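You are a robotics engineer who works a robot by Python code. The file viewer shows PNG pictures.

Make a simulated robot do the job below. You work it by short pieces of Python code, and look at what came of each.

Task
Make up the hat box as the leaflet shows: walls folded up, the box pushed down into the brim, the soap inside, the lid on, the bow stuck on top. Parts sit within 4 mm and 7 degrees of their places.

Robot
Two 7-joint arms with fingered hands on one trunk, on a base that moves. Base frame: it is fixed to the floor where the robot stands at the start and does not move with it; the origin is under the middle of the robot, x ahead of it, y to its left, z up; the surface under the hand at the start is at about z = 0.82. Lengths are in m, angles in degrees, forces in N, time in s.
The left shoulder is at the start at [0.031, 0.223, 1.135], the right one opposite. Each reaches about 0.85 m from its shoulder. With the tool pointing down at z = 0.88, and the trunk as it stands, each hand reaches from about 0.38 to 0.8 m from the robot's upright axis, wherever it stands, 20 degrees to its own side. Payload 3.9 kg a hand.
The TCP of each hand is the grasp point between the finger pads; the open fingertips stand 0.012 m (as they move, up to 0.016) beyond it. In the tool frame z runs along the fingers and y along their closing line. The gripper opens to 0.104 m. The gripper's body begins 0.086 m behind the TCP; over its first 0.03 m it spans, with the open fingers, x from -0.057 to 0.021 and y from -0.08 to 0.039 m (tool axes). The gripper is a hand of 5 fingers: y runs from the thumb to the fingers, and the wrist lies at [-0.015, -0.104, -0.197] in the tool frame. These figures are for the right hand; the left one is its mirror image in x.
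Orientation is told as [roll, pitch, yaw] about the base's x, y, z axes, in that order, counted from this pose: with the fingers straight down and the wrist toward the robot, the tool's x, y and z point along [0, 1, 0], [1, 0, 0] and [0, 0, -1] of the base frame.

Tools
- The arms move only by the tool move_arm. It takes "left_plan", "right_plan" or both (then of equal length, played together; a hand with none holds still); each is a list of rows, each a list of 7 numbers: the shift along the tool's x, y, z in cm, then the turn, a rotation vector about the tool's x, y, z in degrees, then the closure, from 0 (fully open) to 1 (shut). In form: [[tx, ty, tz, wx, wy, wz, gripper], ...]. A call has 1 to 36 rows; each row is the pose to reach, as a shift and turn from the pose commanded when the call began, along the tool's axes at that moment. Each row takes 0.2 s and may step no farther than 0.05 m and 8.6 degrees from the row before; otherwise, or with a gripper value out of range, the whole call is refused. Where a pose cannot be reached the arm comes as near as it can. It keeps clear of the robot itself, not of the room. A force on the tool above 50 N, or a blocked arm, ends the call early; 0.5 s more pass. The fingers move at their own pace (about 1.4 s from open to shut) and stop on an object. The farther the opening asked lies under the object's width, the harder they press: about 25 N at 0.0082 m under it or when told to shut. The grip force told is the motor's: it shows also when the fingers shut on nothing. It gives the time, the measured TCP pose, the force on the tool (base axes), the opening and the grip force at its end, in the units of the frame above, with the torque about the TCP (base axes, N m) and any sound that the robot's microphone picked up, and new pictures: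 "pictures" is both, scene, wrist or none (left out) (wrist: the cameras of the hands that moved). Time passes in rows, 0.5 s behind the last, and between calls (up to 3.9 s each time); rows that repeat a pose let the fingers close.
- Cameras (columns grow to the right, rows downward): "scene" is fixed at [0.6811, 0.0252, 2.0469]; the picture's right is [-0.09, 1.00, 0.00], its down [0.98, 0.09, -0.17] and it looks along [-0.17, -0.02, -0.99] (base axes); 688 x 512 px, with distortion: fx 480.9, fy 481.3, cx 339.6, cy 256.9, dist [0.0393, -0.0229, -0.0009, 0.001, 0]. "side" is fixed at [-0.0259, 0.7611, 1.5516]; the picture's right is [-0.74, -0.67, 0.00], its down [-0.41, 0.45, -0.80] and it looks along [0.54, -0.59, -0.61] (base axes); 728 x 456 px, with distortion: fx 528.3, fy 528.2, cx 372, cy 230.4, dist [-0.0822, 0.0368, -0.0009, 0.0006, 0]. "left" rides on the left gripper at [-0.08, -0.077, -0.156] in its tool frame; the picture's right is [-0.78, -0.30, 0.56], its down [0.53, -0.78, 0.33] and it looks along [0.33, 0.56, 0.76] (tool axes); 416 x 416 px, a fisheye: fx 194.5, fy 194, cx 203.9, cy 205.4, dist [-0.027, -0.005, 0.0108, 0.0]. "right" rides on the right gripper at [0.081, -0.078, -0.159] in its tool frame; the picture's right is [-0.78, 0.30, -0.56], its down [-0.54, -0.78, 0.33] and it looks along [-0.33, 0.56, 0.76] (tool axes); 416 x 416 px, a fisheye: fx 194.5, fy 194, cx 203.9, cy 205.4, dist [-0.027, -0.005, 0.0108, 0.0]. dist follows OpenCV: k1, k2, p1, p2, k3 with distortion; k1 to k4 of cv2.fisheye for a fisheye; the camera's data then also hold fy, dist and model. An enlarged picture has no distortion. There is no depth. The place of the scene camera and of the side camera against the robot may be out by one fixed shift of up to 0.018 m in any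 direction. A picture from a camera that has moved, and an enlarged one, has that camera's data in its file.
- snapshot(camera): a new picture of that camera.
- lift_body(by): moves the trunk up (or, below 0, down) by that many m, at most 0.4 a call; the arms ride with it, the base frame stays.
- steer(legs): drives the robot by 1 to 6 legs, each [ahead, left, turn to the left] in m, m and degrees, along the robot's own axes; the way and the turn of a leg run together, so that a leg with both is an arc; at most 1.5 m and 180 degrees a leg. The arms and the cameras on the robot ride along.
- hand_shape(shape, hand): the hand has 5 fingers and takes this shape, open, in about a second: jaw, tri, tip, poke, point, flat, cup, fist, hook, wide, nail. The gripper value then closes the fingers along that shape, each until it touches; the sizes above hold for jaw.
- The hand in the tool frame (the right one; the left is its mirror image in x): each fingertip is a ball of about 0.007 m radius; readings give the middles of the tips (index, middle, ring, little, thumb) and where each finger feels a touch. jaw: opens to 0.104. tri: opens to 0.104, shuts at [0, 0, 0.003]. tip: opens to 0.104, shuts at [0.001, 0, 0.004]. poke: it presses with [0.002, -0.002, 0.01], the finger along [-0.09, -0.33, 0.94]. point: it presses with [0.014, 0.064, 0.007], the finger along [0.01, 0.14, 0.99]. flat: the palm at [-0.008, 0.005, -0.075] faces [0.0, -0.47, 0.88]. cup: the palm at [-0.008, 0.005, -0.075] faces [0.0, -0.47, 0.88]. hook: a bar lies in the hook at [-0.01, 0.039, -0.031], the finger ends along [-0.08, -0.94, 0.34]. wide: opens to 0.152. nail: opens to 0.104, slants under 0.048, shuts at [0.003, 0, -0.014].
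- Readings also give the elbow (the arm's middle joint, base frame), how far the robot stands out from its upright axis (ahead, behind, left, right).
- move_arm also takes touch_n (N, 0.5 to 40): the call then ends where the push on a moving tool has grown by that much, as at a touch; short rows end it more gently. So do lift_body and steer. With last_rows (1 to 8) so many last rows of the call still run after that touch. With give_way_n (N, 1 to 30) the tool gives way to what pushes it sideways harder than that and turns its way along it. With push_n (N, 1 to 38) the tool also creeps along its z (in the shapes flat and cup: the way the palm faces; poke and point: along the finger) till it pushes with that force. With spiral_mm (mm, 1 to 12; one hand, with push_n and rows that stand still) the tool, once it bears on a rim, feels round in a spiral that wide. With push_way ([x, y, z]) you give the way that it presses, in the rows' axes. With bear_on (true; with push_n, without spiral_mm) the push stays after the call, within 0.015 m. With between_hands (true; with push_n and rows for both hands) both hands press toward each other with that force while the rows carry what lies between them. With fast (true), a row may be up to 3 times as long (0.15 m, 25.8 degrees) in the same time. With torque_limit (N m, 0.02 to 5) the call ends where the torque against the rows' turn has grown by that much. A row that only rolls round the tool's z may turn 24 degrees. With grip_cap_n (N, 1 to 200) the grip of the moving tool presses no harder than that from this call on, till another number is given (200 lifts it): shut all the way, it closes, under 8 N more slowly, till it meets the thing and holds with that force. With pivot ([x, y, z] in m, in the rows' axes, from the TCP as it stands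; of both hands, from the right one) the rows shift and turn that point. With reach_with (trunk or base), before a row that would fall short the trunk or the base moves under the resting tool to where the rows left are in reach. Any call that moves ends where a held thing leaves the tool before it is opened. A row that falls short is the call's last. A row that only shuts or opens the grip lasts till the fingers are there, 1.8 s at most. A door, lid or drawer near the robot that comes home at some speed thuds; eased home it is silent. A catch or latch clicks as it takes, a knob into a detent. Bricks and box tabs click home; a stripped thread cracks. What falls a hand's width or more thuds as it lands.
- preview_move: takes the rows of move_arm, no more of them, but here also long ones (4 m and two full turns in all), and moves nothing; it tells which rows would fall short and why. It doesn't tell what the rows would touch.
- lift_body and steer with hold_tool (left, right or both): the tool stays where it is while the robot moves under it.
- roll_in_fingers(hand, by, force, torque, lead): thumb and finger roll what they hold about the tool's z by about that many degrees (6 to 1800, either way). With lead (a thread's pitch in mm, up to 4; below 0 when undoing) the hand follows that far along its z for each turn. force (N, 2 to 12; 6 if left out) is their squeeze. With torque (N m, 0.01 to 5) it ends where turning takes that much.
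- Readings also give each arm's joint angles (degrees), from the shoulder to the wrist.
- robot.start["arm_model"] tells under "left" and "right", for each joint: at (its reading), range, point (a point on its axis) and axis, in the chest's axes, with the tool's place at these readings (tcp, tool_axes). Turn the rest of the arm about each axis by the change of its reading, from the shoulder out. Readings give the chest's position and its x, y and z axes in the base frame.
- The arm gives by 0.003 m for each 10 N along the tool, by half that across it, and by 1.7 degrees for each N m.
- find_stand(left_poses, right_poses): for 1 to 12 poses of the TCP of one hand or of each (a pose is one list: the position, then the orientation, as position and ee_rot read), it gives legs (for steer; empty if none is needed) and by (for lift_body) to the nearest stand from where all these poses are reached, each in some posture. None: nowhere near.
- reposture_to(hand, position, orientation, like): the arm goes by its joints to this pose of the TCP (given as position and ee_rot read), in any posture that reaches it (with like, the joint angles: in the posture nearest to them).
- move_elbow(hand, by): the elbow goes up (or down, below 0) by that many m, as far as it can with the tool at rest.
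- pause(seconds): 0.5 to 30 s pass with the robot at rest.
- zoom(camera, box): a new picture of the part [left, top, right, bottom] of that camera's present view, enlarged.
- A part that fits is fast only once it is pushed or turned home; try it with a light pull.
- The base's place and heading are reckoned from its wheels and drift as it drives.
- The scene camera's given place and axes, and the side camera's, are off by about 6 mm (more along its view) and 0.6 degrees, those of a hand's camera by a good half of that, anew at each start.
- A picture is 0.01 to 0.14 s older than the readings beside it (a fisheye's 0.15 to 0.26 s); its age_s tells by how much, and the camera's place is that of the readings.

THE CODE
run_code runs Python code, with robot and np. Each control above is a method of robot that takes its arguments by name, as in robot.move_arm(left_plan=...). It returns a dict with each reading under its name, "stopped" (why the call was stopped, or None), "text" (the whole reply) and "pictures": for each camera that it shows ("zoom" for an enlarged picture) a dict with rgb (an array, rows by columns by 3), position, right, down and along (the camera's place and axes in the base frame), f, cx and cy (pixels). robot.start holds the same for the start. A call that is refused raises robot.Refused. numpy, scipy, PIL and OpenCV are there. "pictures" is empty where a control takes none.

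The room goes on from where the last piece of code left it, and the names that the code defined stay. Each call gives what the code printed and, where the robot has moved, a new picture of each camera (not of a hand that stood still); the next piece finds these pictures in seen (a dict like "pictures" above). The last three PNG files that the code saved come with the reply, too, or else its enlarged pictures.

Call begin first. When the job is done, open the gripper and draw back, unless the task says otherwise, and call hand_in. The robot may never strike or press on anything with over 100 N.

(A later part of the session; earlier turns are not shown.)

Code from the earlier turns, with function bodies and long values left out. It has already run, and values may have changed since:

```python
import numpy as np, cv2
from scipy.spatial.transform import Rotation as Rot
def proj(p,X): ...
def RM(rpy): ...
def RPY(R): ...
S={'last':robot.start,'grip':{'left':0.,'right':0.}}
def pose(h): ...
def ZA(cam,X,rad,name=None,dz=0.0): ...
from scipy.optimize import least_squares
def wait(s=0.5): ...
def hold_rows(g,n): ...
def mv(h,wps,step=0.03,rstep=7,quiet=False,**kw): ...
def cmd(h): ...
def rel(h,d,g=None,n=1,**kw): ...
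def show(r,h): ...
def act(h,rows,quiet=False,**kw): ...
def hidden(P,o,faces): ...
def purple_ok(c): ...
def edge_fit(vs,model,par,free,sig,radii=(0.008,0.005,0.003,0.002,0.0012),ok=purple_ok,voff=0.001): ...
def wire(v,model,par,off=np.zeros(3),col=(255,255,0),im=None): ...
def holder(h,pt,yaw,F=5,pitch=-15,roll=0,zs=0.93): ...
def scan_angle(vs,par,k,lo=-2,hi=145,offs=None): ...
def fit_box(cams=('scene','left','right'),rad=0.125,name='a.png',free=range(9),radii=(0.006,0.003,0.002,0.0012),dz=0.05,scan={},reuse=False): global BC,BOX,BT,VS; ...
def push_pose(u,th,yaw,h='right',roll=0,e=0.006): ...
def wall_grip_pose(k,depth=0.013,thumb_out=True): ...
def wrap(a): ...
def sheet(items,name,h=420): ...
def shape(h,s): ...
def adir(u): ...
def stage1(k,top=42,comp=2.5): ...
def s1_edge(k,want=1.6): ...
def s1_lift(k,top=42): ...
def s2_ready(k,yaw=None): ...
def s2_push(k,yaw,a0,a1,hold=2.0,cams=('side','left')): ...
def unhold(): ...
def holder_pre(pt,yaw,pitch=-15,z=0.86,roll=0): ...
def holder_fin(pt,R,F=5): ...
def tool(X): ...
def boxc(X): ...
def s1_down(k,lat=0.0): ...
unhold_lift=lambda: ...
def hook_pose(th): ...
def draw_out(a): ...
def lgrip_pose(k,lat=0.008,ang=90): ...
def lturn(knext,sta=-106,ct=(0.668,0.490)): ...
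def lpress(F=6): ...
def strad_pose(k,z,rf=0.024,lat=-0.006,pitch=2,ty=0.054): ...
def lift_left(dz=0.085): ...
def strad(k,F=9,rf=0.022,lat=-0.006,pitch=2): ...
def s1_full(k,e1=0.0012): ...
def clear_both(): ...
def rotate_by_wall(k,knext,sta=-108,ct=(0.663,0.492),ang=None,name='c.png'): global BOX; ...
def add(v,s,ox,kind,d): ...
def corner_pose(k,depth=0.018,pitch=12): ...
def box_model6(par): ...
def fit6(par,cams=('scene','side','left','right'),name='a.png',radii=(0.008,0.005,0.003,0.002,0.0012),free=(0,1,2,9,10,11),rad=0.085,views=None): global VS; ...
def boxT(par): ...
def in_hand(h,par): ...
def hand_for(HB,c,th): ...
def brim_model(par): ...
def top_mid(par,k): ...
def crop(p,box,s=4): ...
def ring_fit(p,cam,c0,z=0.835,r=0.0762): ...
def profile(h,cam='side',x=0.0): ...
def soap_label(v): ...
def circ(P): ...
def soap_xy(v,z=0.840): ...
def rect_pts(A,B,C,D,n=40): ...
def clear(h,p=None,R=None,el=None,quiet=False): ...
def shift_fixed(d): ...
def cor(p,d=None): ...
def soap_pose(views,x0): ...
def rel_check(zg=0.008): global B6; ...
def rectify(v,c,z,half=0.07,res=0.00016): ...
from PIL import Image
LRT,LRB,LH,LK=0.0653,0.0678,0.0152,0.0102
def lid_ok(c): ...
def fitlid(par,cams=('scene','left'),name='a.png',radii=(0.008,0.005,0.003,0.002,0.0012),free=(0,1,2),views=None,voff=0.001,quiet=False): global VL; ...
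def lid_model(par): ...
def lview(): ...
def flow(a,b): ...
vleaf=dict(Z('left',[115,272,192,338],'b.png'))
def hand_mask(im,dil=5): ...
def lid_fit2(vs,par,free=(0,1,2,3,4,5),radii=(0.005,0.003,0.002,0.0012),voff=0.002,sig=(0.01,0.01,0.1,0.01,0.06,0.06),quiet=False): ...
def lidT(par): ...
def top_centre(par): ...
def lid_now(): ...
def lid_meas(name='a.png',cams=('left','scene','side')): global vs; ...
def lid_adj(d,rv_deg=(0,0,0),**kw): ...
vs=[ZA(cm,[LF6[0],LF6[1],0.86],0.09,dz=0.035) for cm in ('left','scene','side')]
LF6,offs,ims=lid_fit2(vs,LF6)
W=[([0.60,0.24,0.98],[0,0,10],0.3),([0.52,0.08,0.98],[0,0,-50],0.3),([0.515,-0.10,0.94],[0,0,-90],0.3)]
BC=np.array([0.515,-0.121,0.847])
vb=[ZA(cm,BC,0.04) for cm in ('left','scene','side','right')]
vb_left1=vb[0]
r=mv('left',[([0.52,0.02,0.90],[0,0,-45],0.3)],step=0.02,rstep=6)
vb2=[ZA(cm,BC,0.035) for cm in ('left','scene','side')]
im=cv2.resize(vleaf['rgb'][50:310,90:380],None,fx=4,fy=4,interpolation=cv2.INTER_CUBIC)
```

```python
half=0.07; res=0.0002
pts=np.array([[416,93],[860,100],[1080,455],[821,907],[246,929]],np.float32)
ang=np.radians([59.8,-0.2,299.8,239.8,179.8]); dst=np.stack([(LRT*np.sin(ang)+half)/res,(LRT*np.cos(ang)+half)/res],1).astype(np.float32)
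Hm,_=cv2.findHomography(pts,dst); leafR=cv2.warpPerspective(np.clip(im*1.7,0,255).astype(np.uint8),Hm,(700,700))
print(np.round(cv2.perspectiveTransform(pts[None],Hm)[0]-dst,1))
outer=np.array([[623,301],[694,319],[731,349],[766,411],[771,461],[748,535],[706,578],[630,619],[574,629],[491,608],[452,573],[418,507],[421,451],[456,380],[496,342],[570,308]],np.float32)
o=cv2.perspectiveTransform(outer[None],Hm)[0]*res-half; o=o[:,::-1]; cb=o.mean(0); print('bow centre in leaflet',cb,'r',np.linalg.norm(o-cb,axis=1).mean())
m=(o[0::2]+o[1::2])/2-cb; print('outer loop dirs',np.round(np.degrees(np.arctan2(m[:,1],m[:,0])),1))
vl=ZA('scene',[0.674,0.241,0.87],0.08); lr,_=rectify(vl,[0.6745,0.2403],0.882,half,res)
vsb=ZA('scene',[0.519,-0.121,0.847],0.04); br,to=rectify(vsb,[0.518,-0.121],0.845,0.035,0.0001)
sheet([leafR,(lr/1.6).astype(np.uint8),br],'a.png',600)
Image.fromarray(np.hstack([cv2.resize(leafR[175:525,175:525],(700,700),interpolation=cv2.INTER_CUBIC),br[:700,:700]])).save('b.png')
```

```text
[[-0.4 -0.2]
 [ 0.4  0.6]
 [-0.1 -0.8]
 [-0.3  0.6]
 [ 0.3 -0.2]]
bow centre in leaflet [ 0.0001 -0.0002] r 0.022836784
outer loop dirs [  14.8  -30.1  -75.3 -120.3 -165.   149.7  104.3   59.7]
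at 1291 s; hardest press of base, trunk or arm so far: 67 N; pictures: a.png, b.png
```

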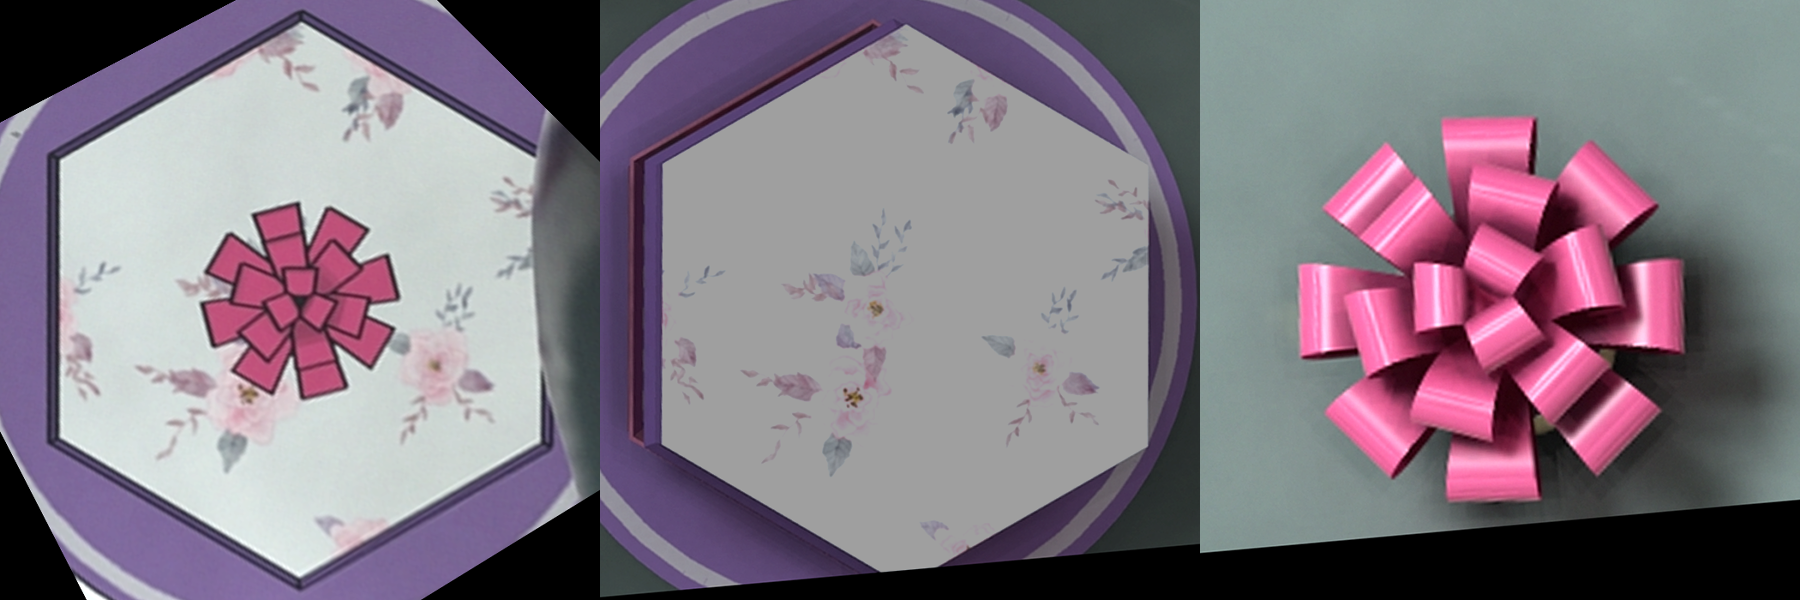

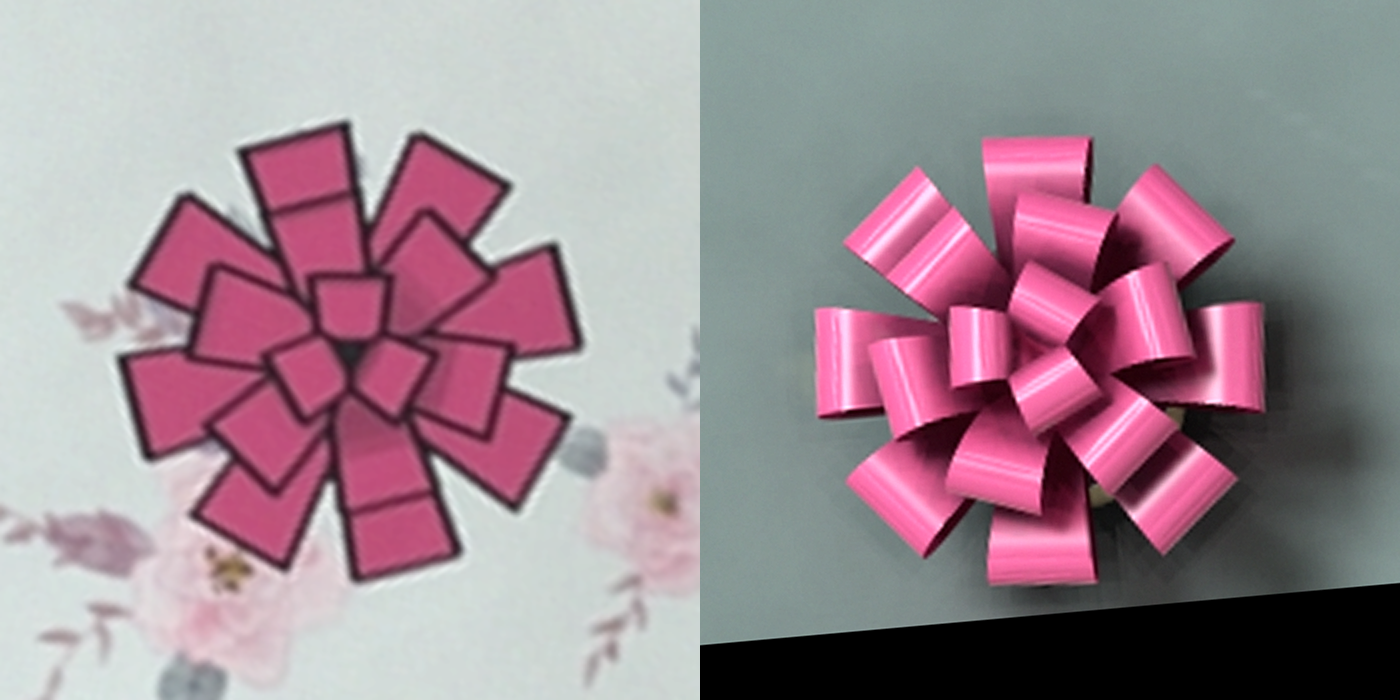

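```python
from scipy.spatial import ConvexHull
def pink(im):
    f=cv2.GaussianBlur(im.astype(np.float32),(0,0),0.7); return ((f[...,0]>f[...,1]*1.35+6)&(f[...,0]>f[...,2]*1.12)).astype(np.uint8)
def bow_contour(v,near=None,rad=0.03,occl=True,stepn=4):
    m=pink(v['rgb']); m=cv2.morphologyEx(m,cv2.MORPH_CLOSE,np.ones((3,3)))
    if near is not None:
        q=cor(v); u=proj(q,near); rr=rad*q['f']/((near-q['position'])@q['along']); yy,xx=np.mgrid[:m.shape[0],:m.shape[1]]; m=m*(np.hypot(xx-u[0],yy-u[1])<rr*1.25)
    cs,_=cv2.findContours(m.astype(np.uint8),cv2.RETR_EXTERNAL,cv2.CHAIN_APPROX_NONE)
    P=np.vstack([c[::stepn,0] for c in cs if cv2.contourArea(c)>150])
    ok=(P[:,0]>3)&(P[:,1]>3)&(P[:,0]<m.shape[1]-4)&(P[:,1]<m.shape[0]-4)
    if occl: ok&=~hand_mask(v['rgb'],4)[P[:,1],P[:,0]]
    return P[ok].astype(float)
TT=np.linspace(0,2*np.pi,14,endpoint=False)
def bow_loops(par,geo):
    # par cx,cy,th(ref dir),z0,rx,ry ; geo 3x(a,h,rho,w)
    c=np.array([par[0],par[1],par[3]]); Q=Rot.from_rotvec([par[4],par[5],0]).as_matrix(); out=[]
    for (a,h,rho,w),n,o in zip(np.reshape(geo,(3,4)),(8,6,3),(0,0,-np.radians(15))):
        for k in range(n):
            t=par[2]+o+2*np.pi*k/n; u=np.array([np.cos(t),np.sin(t),0]); s=np.array([-u[1],u[0],0])
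            ring=np.outer(a+rho*np.cos(TT),u)+np.outer(h+rho*np.sin(TT),[0,0,1])
            P=np.vstack([ring+s*w/2,ring-s*w/2,[s*w*0.3+[0,0,0.001]],[-s*w*0.3+[0,0,0.001]]]); out.append(c+P@Q.T)
    return out
def bow_sd(q,pts,loops,off=0):
    best=np.full(len(pts),1e9)
    for P in loops:
        E=ConvexHull(proj(q,P+off)).equations; best=np.minimum(best,(pts@E[:,:2].T+E[:,2]).max(1))
    return best
GEO=np.array([0.0185,0.0058,0.004,0.011, 0.0125,0.0105,0.004,0.0095, 0.0055,0.014,0.0035,0.008])
def bow_fit(vs,par,free=(0,1,2,3),geo_free=False,voff=0.002,name=None,occl=True,sig=(0.01,0.01,0.2,0.003,0.15,0.15),quiet=False):
    global GEO
    par=np.array(par,float); free=list(free); sig=np.array(sig)[free]; Q=[cor(v) for v in vs]; cen=np.array([par[0],par[1],par[3]+0.007])
    C=[bow_contour(v,cen,occl=occl) for v in vs]; px=[q['f']/((cen-q['position'])@q['along']) for q in Q]; ng=12 if geo_free else 0; G0=GEO.copy()
    def un(x):
        pp=par.copy(); pp[free]=x[:len(free)]; g=x[len(free):len(free)+ng] if ng else G0; return pp,g,x[len(free)+ng:].reshape(-1,3)
    x=np.r_[par[free],G0[:ng],np.zeros(3*len(vs))]
    for sc in (0.002,0.0007,0.0003):
        def f(x):
            pp,g,of=un(x); L=bow_loops(pp,g); out=[]
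            for q,c,p_,o in zip(Q,C,px,of):
                e=(bow_sd(q,c,L,o)+0.5)/p_/sc; out.append(np.sign(e)*np.sqrt(np.log1p(e*e)))
            return np.concatenate(out+[(pp[free]-par[free])/sig,(g-G0)/0.002,of.ravel()/voff])
        x=least_squares(f,x,x_scale=np.r_[sig,np.full(ng,0.002),np.full(3*len(vs),0.003)],max_nfev=10,diff_step=None).x
    pp,g,of=un(x)
    if geo_free: GEO=g
    if not quiet: print('bow',[v['cam'] for v in vs],np.round(pp[[0,1,3]],4),'th',np.round(np.degrees(pp[2]),1),'tilt',np.round(np.degrees(pp[4:]),1),[len(c) for c in C],np.round(of*1000,1).tolist())
    if name:
        ims=[]
        for v,q,c,o in zip(vs,Q,C,of):
            im_=v['rgb'].copy(); m=np.zeros(im_.shape[:2],np.uint8)
            for P in bow_loops(pp,g):
                uv=proj(q,P+o); cv2.fillConvexPoly(m,np.round(uv[ConvexHull(uv).vertices]*16).astype(np.int32),255,cv2.LINE_8,4)
            cs,_=cv2.findContours(m,cv2.RETR_EXTERNAL,cv2.CHAIN_APPROX_NONE); cv2.drawContours(im_,cs,-1,(255,255,0),1); ims.append(im_)
        sheet(ims,name,520)
    return pp,of
BW=np.array([0.515,-0.121,np.radians(45.5),0.840,0,0])
BW,of=bow_fit([vb_left1,vb2[0],vsb],BW,free=(0,1,2),occl=False,voff=0.003)
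BW,of=bow_fit([vb_left1,vb2[0],vsb],BW,free=(0,1,2),geo_free=True,name='a.png',occl=False,voff=0.001); print(GEO.reshape(3,4))
```

```text
bow ['left', 'left', 'scene'] [ 0.518 -0.123  0.84 ] th 45.6 tilt [0. 0.] [213, 199, 353] [[0.4, 0.3, -4.3], [-0.1, -0.4, -4.5], [-0.0, -0.0, -9.3]]
bow ['left', 'left', 'scene'] [ 0.5175 -0.1215  0.84  ] th 45.6 tilt [0. 0.] [213, 199, 353] [[-0.1, 0.1, -0.5], [-1.4, 0.4, -0.6], [1.5, -0.5, -0.1]]
[[0.0195 0.0052 0.0029 0.0104]
 [0.012  0.0122 0.0035 0.0089]
 [0.0055 0.014  0.0035 0.008 ]]
at 1291 s; hardest press of base, trunk or arm so far: 67 N; pictures: a.png
```

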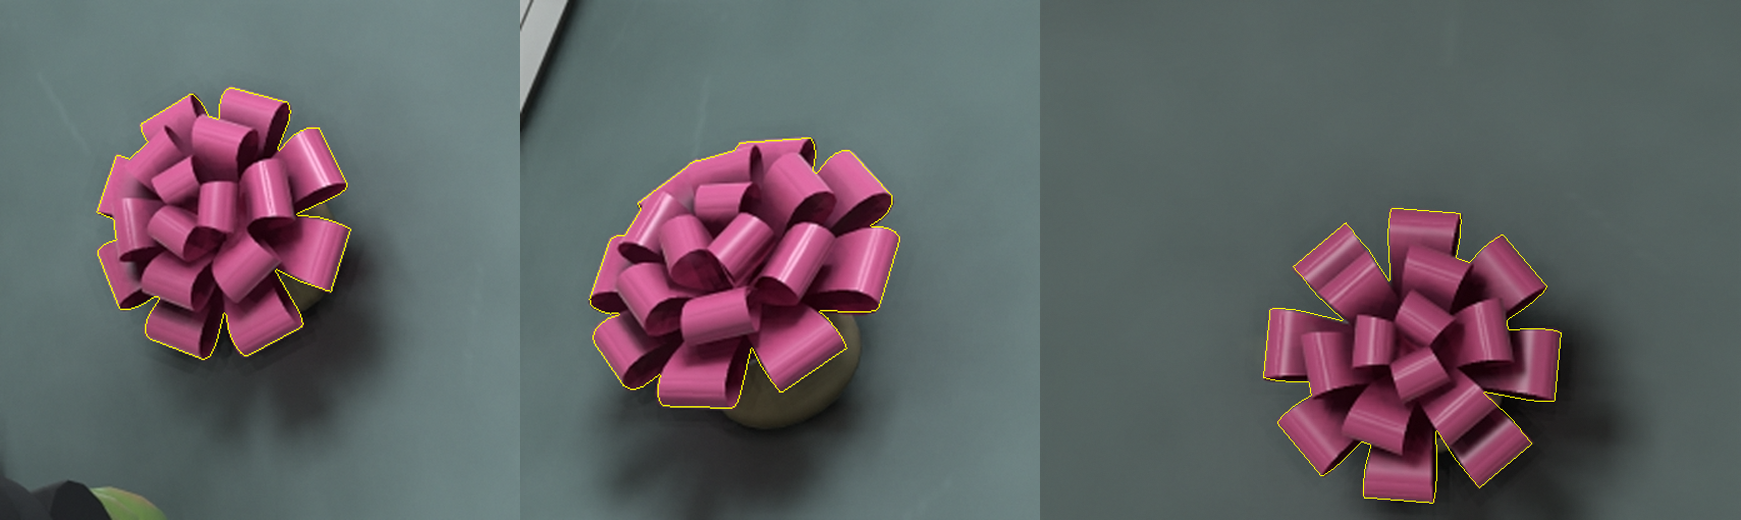

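```python
Rb=RM([0,0,-112]); bc_=np.array([0.5168,-0.1213])
mv('left',[([0.517,-0.04,0.92],[0,0,-80],0.3),([bc_[0],bc_[1],0.89],Rb,0.36)],step=0.02,rstep=6); clear('left'); wait(0.8)
v=ZA('left',[bc_[0],bc_[1],0.847],0.04); BWl,_=bow_fit([v],BW,free=(0,1,2),voff=0.0001,name='a.png'); bow_fit([v],BW,free=(0,1,2,3),voff=0.0001)
print(pose('left')[0],cmd('left'),S['last']['left_fingertips'])
```

```text
left t 1295.0 p [0.5164, -0.1191, 0.8899] rot [-0.1, -0.5, -112.0] F [-0.8, -0.3, 1.4] w 0.0656 gf 0.1 el [0.39 0.21 1.12] 
left clear {'cam': (0.156, 'cake'), 'palm': (0.067, 'hat'), 'wrist': (0.086, 'hat'), 'fore': (0.092, 'hat'), 'elbow': (0.286, 'hat')}
bow ['left'] [ 0.5164 -0.1209  0.84  ] th 45.5 tilt [0. 0.] [164] [[-0.0, 0.0, -0.1]]
bow ['left'] [ 0.5167 -0.1216  0.8385] th 45.5 tilt [0. 0.] [164] [[-0.0, -0.0, -0.0]]
[ 0.5168 -0.1187  0.8899] [ 0.5167 -0.1207  0.8899] [[-0.0082, 0.0396, 0.0039], [0.0081, 0.0406, 0.0041], [0.0247, -0.0063, -0.0546], [0.0365, -0.0076, -0.0614], [0.0007, -0.0412, 0.0031]]
at 1296 s; hardest press of base, trunk or arm so far: 67 N; pictures: scene, left, side, a.png
```

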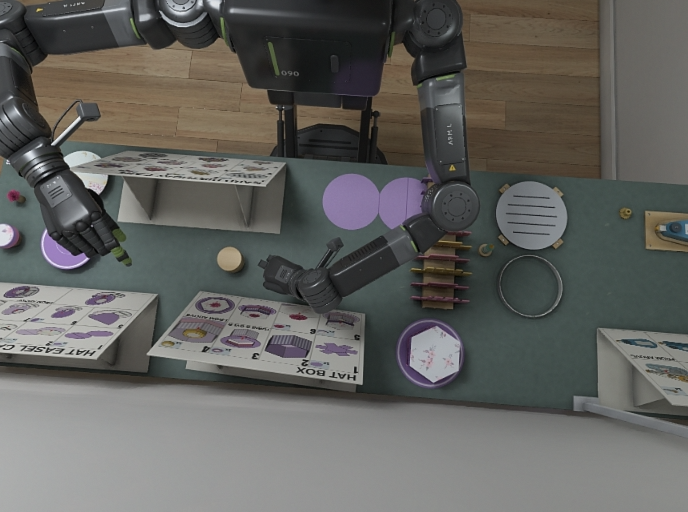

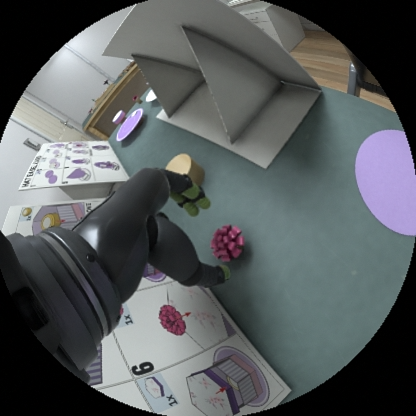

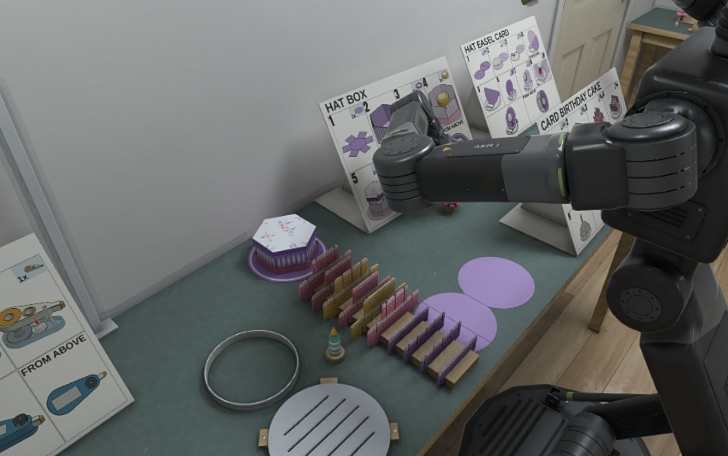

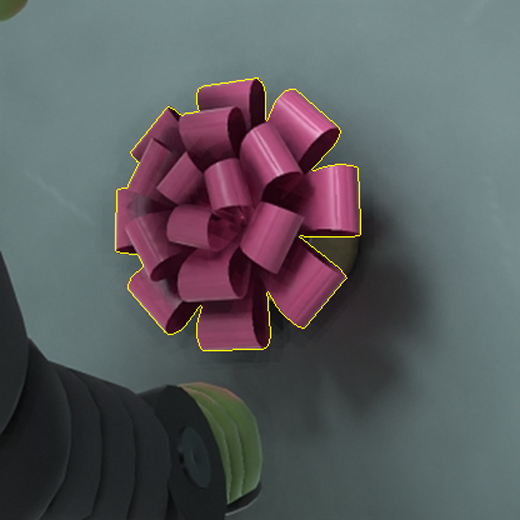

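```python
tgt=np.array([0.5166,-0.1213,0.852])
r=mv('left',[(tgt+[0,-0.001,0.002],Rb,0.36)],step=0.006,touch_n=3); r=wait(0.8); show(r,'left')
v=ZA('left',[bc_[0],bc_[1],0.847],0.045); BWl,_=bow_fit([v],BW,free=(0,1,2,3),voff=0.0001,name='a.png')
p,R=pose('left'); print('bow in tool',R.T@(np.array([BWl[0],BWl[1],BWl[3]])-p))
```

```text
left t 1297.7 p [0.5172, -0.1217, 0.8523] rot [-0.2, -0.5, -112.0] F [-0.5, 0.3, 0.1] w 0.0656 gf 0.0 el [0.38 0.2  1.11] 
left t 1298.5 p [0.5174, -0.1214, 0.8527] rot [-0.2, -0.5, -111.9] F [-0.24, 0.08, -0.35] w 0.0656 gf 0.2 el [0.38 0.21 1.11] 
bow ['left'] [ 0.5157 -0.1213  0.8386] th 45.5 tilt [0. 0.] [109] [[-0.0, 0.0, -0.0]]
bow in tool [-0.0016  0.0005  0.0141]
at 1298 s; hardest press of base, trunk or arm so far: 67 N; pictures: scene, left, side, a.png
```

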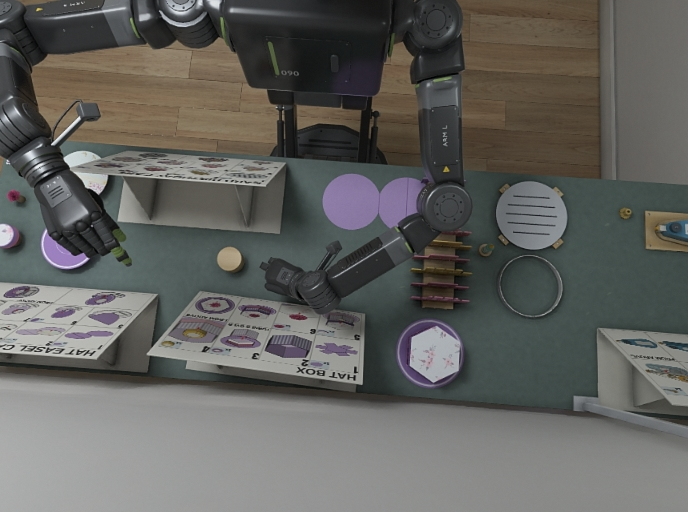

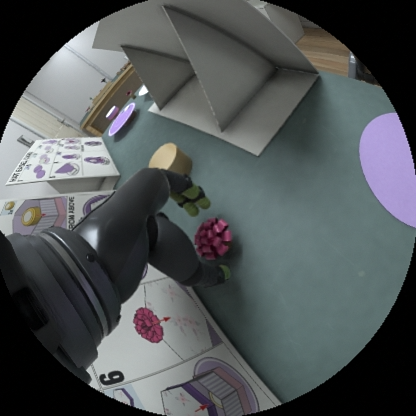

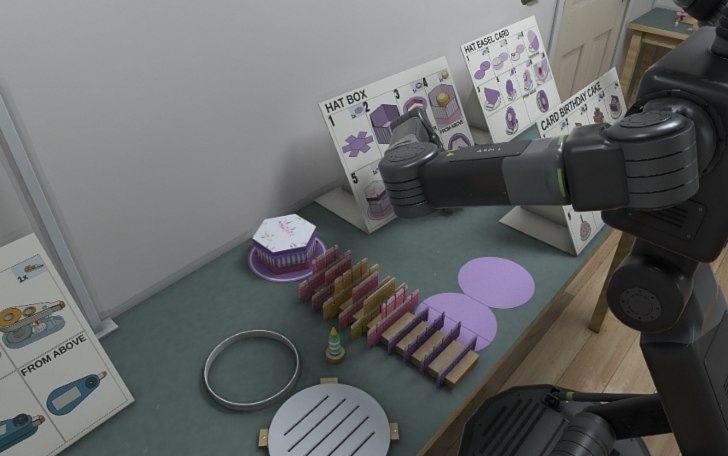

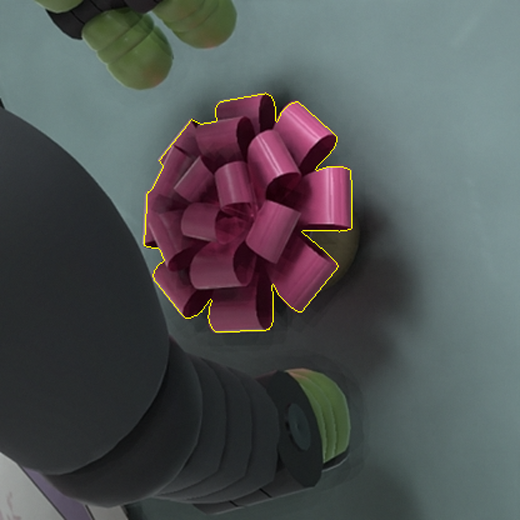

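```python
rel('left',[-0.0014,0.0002,-0.0015],0.46,n=2,quiet=True,grip_cap_n=4); r=wait(0.4); show(r,'left')
r=act('left',hold_rows(0.53,2)+hold_rows(0.66,5),grip_cap_n=4); r=wait(0.6); show(r,'left'); print(r['left_fingertips'])
v=ZA('left',[bc_[0],bc_[1],0.847],0.045); BWg,_=bow_fit([v],BWl,free=(0,1,2,3,4,5),voff=0.0001,name='a.png')
p,R=pose('left'); print('bow in tool',R.T@(np.array([BWg[0],BWg[1],BWg[3]])-p))
```

```text
Traceback (most recent call last):
  File "code190", line 2, in <module>
    rel('left',[-0.0014,0.0002,-0.0015],0.46,n=2,quiet=True,grip_cap_n=4); r=wait(0.4); show(r,'left')
                                                                             ~~~~^^^^^
  File "code19", line 11, in wait
    def wait(s=0.5): return upd(robot.pause(seconds=s))
                                ~~~~~~~~~~~^^^^^^^^^^^
Refused: 0.4 is not a number from 0.5 to 30
at 1300 s; hardest press of base, trunk or arm so far: 67 N; pictures: scene, left, side
```

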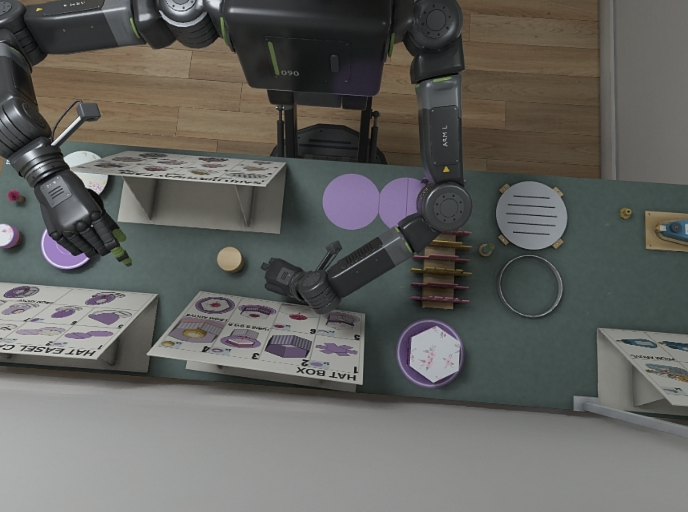

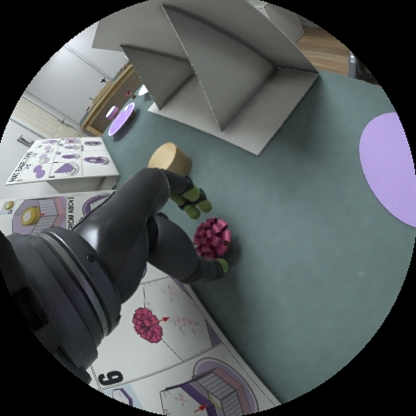

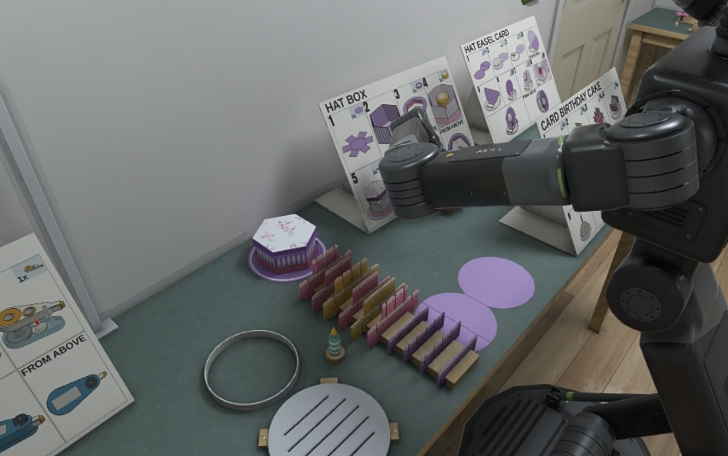

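```python
r=wait(0.5); show(r,'left')
r=act('left',hold_rows(0.53,2)+hold_rows(0.66,5),grip_cap_n=4); r=wait(0.6); show(r,'left'); print(r['left_fingertips'])
v=ZA('left',[bc_[0],bc_[1],0.847],0.045); BWg,_=bow_fit([v],BWl,free=(0,1,2,3,4,5),voff=0.0001,name='a.png')
p,R=pose('left'); print('bow in tool',R.T@(np.array([BWg[0],BWg[1],BWg[3]])-p))
```

```text
left t 1300.1 p [0.5163, -0.1216, 0.8519] rot [-0.2, -0.5, -111.9] F [0.2, 0.25, -0.2] w 0.056 gf 0.1 el [0.38 0.2  1.11] 
left t 1302.5 p [0.5162, -0.1216, 0.8519] rot [-0.2, -0.5, -111.9] F [0.15, 0.27, 0.14] w 0.0397 gf 4.3 el [0.38 0.2  1.11] 
    touch [[-0.0065, 0.0205, 0.0039], [0.0083, 0.0208, 0.0027], None, None, [0.0004, -0.0202, 0.0032]]
left t 1303.1 p [0.5163, -0.1216, 0.8519] rot [-0.2, -0.5, -111.9] F [0.2, -0.1, 0.4] w 0.0397 gf 3.7 el [0.38 0.2  1.11] 
    touch [[-0.0073, 0.0211, 0.0036], [0.0077, 0.0217, 0.0029], None, None, [0.0012, -0.0204, 0.0039]]
[[-0.0087, 0.0263, 0.0045], [0.0086, 0.0265, 0.0039], [0.0243, -0.006, -0.0619], [0.0371, -0.0071, -0.0678], [-0.0003, -0.0266, 0.0037]]
bow ['left'] [ 0.517  -0.1233  0.838 ] th 45.4 tilt [0.9 1. ] [116] [[0.0, -0.0, -0.0]]
bow in tool [0.0014 0.0012 0.0139]
at 1303 s; hardest press of base, trunk or arm so far: 67 N; pictures: scene, left, side, a.png
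```

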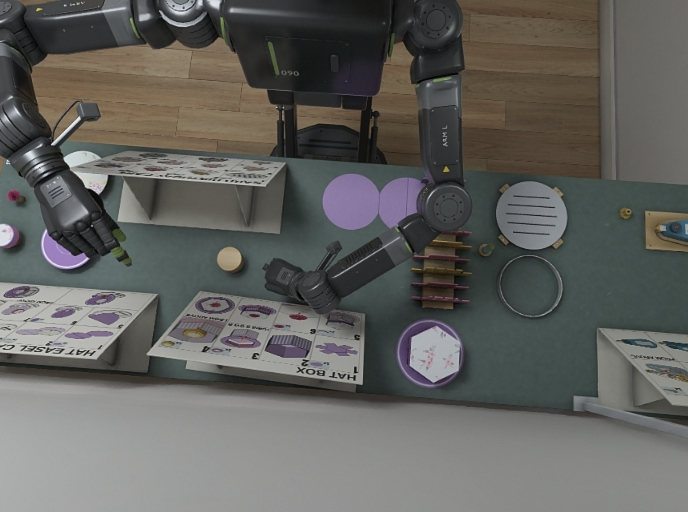

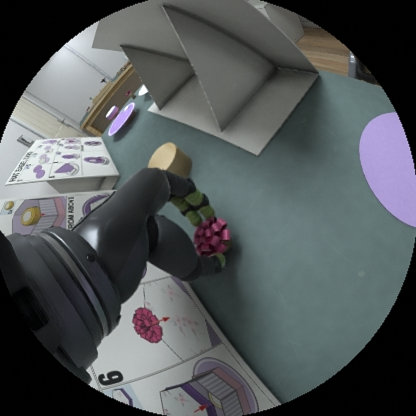

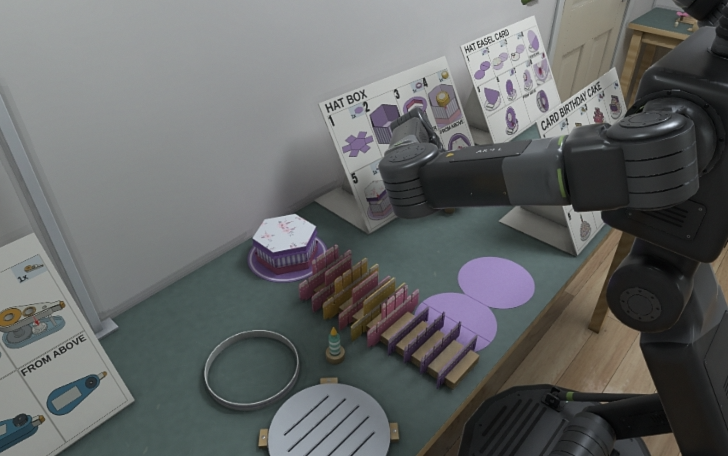

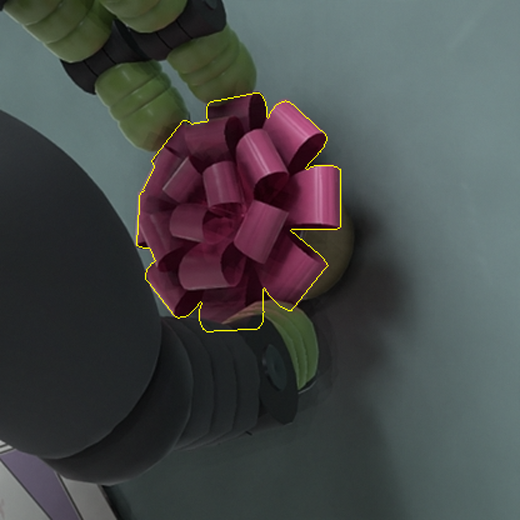

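```python
def bowT(par): return np.array([par[0],par[1],par[3]]),Rot.from_rotvec([par[4],par[5],0]).as_matrix()@Rot.from_rotvec([0,0,par[2]]).as_matrix()
p,R=pose('left'); c,Q=bowT(BWg); HBW=(R.T@(c-p),R.T@Q)
def bow_now():
    p,R=pose('left'); c=p+R@HBW[0]; Q=R@HBW[1]; n=Q[:,2]; return np.array([c[0],c[1],np.arctan2(Q[1,0],Q[0,0]),c[2],-n[1],n[0]])
rel('left',[0,0,0.01],step=0.003,quiet=True); r=rel('left',[0,0,0.04],step=0.01)
assert r['left_grip_width']>0.036
W=[([0.515,-0.05,0.96],[0,0,-85],None),([0.52,0.10,0.98],[0,0,-40],None)]
r=mv('left',W,step=0.016,rstep=4,quiet=True)
W=[([0.55,0.25,0.98],[0,0,5],None),([0.625,0.315,0.94],[0,0,37.5],None)]
r=mv('left',W,step=0.016,rstep=4); clear('left'); r=wait(1.0); show(r,'left')
Bn=bow_now(); print(Bn)
vv=[ZA(cm,[Bn[0],Bn[1],Bn[3]+0.005],0.045) for cm in ('left','scene','side')]
Bm,of=bow_fit(vv,Bn,free=(0,1,2,3,4,5),voff=0.002,name='a.png') if all(pink(v['rgb']).sum()>500 for v in vv) else (sheet(vv,'a.png',520),None)
```

```text
left t 1305.4 p [0.5169, -0.1223, 0.9017] rot [-0.1, -0.5, -111.9] F [0.3, 0.3, 0.6] w 0.0397 gf 4.4 el [0.39 0.21 1.13] 
    touch [[-0.0074, 0.0207, 0.0036], [0.0085, 0.0211, 0.004], None, None, [0.0007, -0.0213, 0.0033]]
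left t 1314.6 p [0.6239, 0.3168, 0.9405] rot [0.0, -0.4, 37.3] F [-0.6, 0.3, 0.4] w 0.0384 gf 3.4 el [0.27 0.41 1.18] 
    touch [[-0.0074, 0.0205, 0.0043], [0.0083, 0.0195, 0.003], None, None, [0.0005, -0.0221, 0.0034]]
left clear {'cam': (0.15, 'hat'), 'palm': (0.216, 'hat'), 'wrist': (0.225, 'hat'), 'fore': (0.231, 'hat'), 'elbow': (0.501, 'hat')}
left t 1315.6 p [0.6244, 0.3167, 0.9406] rot [0.0, -0.5, 37.3] F [-0.01, -0.18, -0.2] w 0.0384 gf 4.3 el [0.27 0.41 1.18] 
    touch [[-0.0073, 0.0199, 0.0032], [0.0081, 0.0193, 0.0032], None, None, [0.0011, -0.0209, 0.0032]]
[ 0.6246  0.3186 -2.8869  0.9267 -0.0199 -0.0051]
bow ['left', 'scene', 'side'] [0.625  0.3124 0.9272] th -164.9 tilt [-1.6 -1.9] [123, 132, 280] [[0.9, 2.1, 0.3], [-1.6, 0.0, 0.8], [0.7, -2.4, -0.9]]
at 1316 s; hardest press of base, trunk or arm so far: 67 N; pictures: scene, left, side, a.png
```

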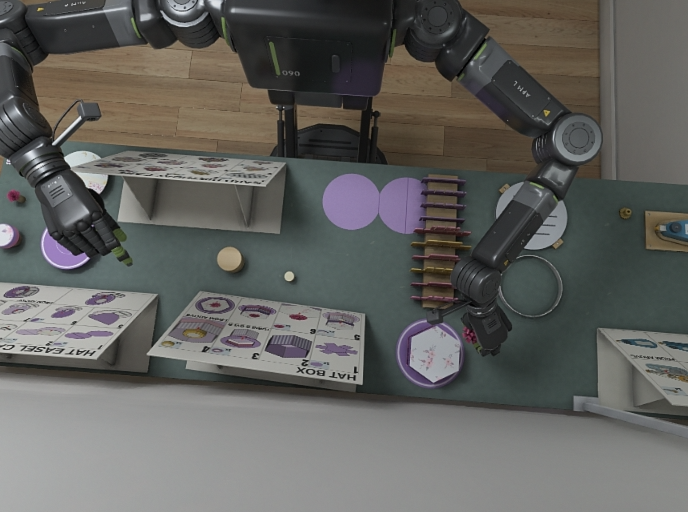

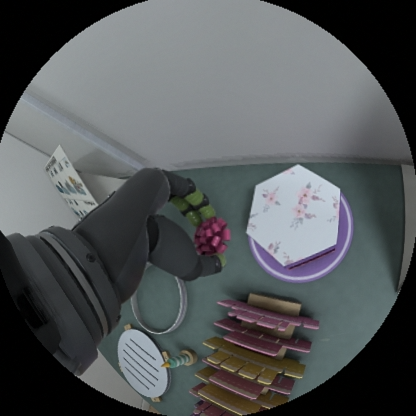

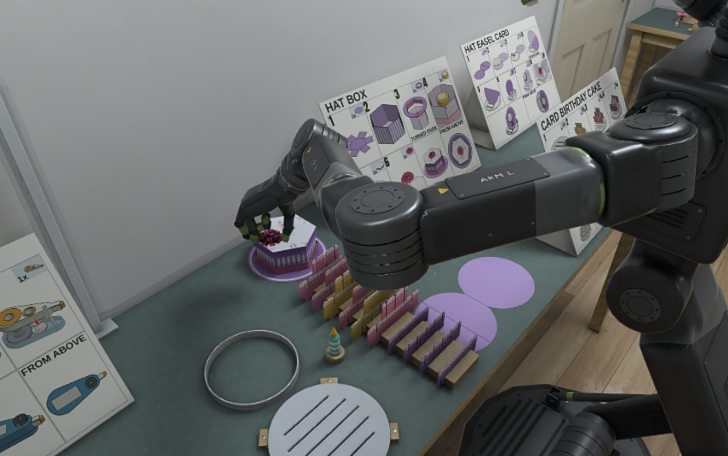

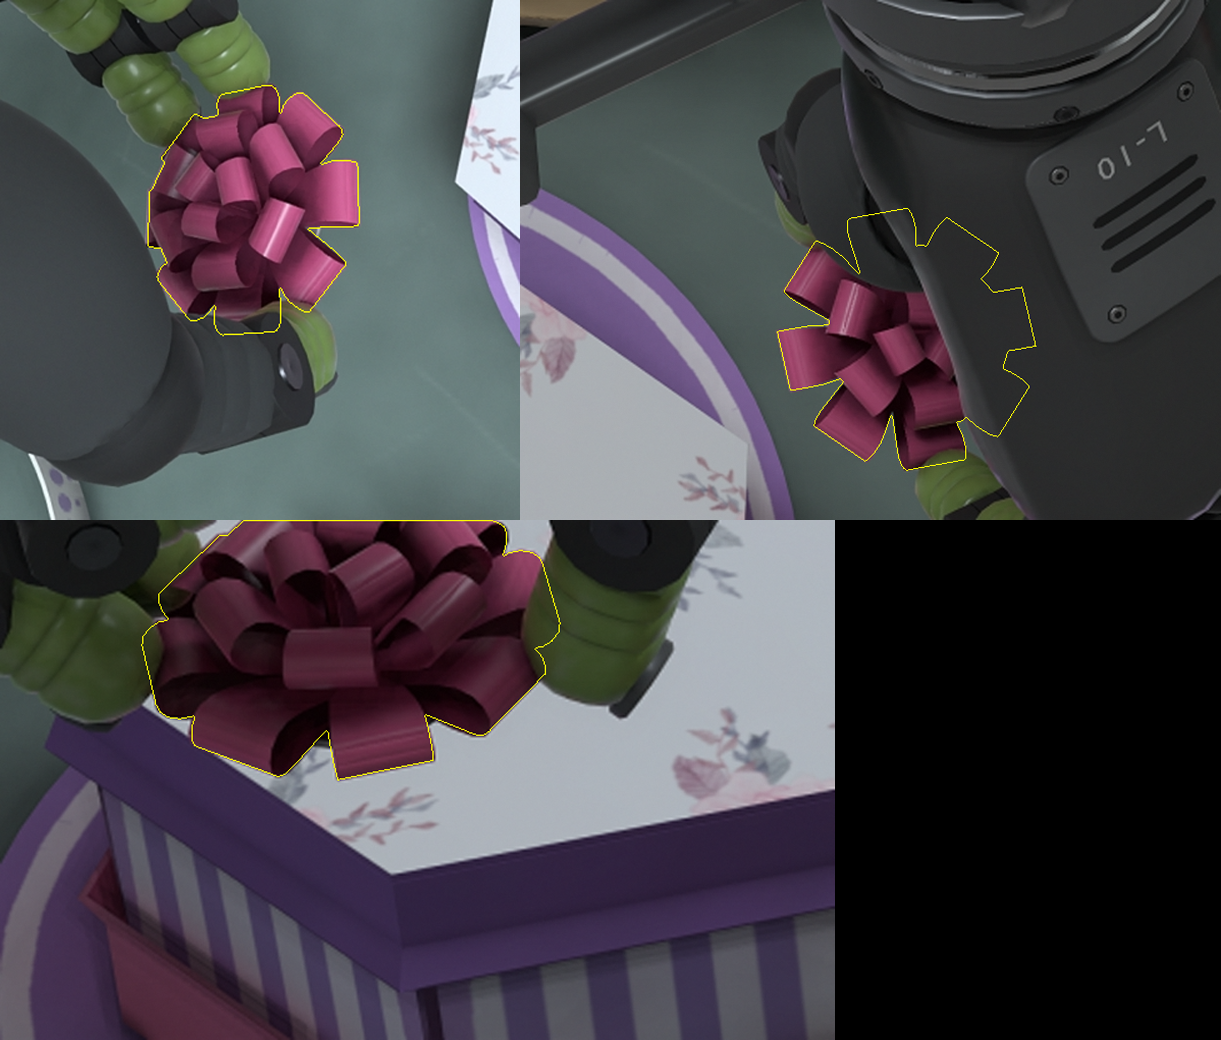

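```python
vl=[ZA(cm,[0.675,0.241,0.865],0.085,dz=0.03) for cm in ('left','scene')]
LF6,offs,ims=lid_fit2(vl,LF6); LC=LF6[:2]+offs[0][:2]; print(LC)
Bl_=Bm.copy(); Bl_[[0,1,3]]+=of[0]
p,R=pose('left'); c,Q=bowT(Bl_); HBW=(R.T@(c-p),R.T@Q); print(HBW[0])
pt,Rt=hand_for(HBW,[LC[0],LC[1],0.887],np.radians(194.8)); print(pt,RPY(Rt))
r=mv('left',[(pt+[-0.015,0.02,0.025],Rt,None),(pt+[0,0,0.01],Rt,None)],step=0.012,quiet=True)
r=mv('left',[(pt,Rt,None)],step=0.003,touch_n=2.5); r=wait(1.0); show(r,'left'); clear('left')
def bow_meas(name='a.png',cams=('left','scene','side'),Bn=None,zfix=False):
    global vs
    Bn=bow_now() if Bn is None else Bn
    vs=[ZA(cm,[LF6[0],LF6[1],0.872],0.075,dz=0.02) for cm in cams]
    vz=[ZA(cm,[Bn[0],Bn[1],Bn[3]+0.005],0.04,dz=0.01) for cm in cams]
    L,lo,ims=lid_fit2(vs,LF6,quiet=True)
    B,bo=bow_fit(vz,Bn,free=(0,1,2,3,4,5),voff=0.002,name=name,quiet=True)
    d=np.array([B[[0,1,3]]+b-L[[0,1,3]]-l for b,l in zip(bo,lo)])
    print('lid',np.round(L[[0,1,3]],4),'th',round(np.degrees(L[2]),1),'tilt',np.round(np.degrees(L[4:]),1),'| bow th',round(np.degrees(B[2])%360,1),'tilt',np.round(np.degrees(B[4:]),1),'| bow-lid mm',np.round(d*1000,1).tolist(),'mean',np.round(d.mean(0)*1000,1))
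    return L,B,d.mean(0),ims
L,B,d,ims=bow_meas(); sheet(ims,'b.png',520)
```

```text
lid ['left', 'scene'] [0.6763 0.2422 0.8818] th 29.6 tilt [ 0.5 -0.4] [63, 69] [[0.9, 1.2, -1.8], [-0.8, -1.2, 1.8]]
[0.6772 0.2434]
[-0.0026 -0.0003  0.0131]
[0.6762 0.2452 0.9002] [ 2.4471  0.0791 37.0077]
left t 1319.7 p [0.676, 0.2442, 0.8996] rot [2.5, -0.4, 36.9] F [0.3, 0.2, 0.0] w 0.0384 gf 4.1 el [0.34 0.34 1.16] 
    touch [[-0.007, 0.0207, 0.0032], [0.0086, 0.0198, 0.0028], None, None, [0.0011, -0.0204, 0.0031]]
left t 1320.7 p [0.676, 0.2445, 0.8995] rot [2.5, -0.4, 36.9] F [0.14, -0.02, 0.09] w 0.0384 gf 3.9 el [0.34 0.34 1.16] 
    touch [[-0.0068, 0.0192, 0.0044], [0.0078, 0.0199, 0.0034], None, None, [0.0011, -0.0211, 0.0029]]
left clear {'cam': (0.045, 'hat'), 'palm': (0.117, 'hat'), 'wrist': (0.121, 'hat'), 'fore': (0.127, 'hat'), 'elbow': (0.405, 'hat')}
lid [0.676  0.2417 0.8806] th 29.6 tilt [ 0.  -0.1] | bow th 194.5 tilt [0.3 0.5] | bow-lid mm [[-0.1, 1.8, 6.4], [-0.3, 1.6, 4.8], [4.3, -2.5, 4.2]] mean [1.3 0.3 5.1]
at 1321 s; hardest press of base, trunk or arm so far: 67 N; pictures: scene, left, side, a.png, b.png
```

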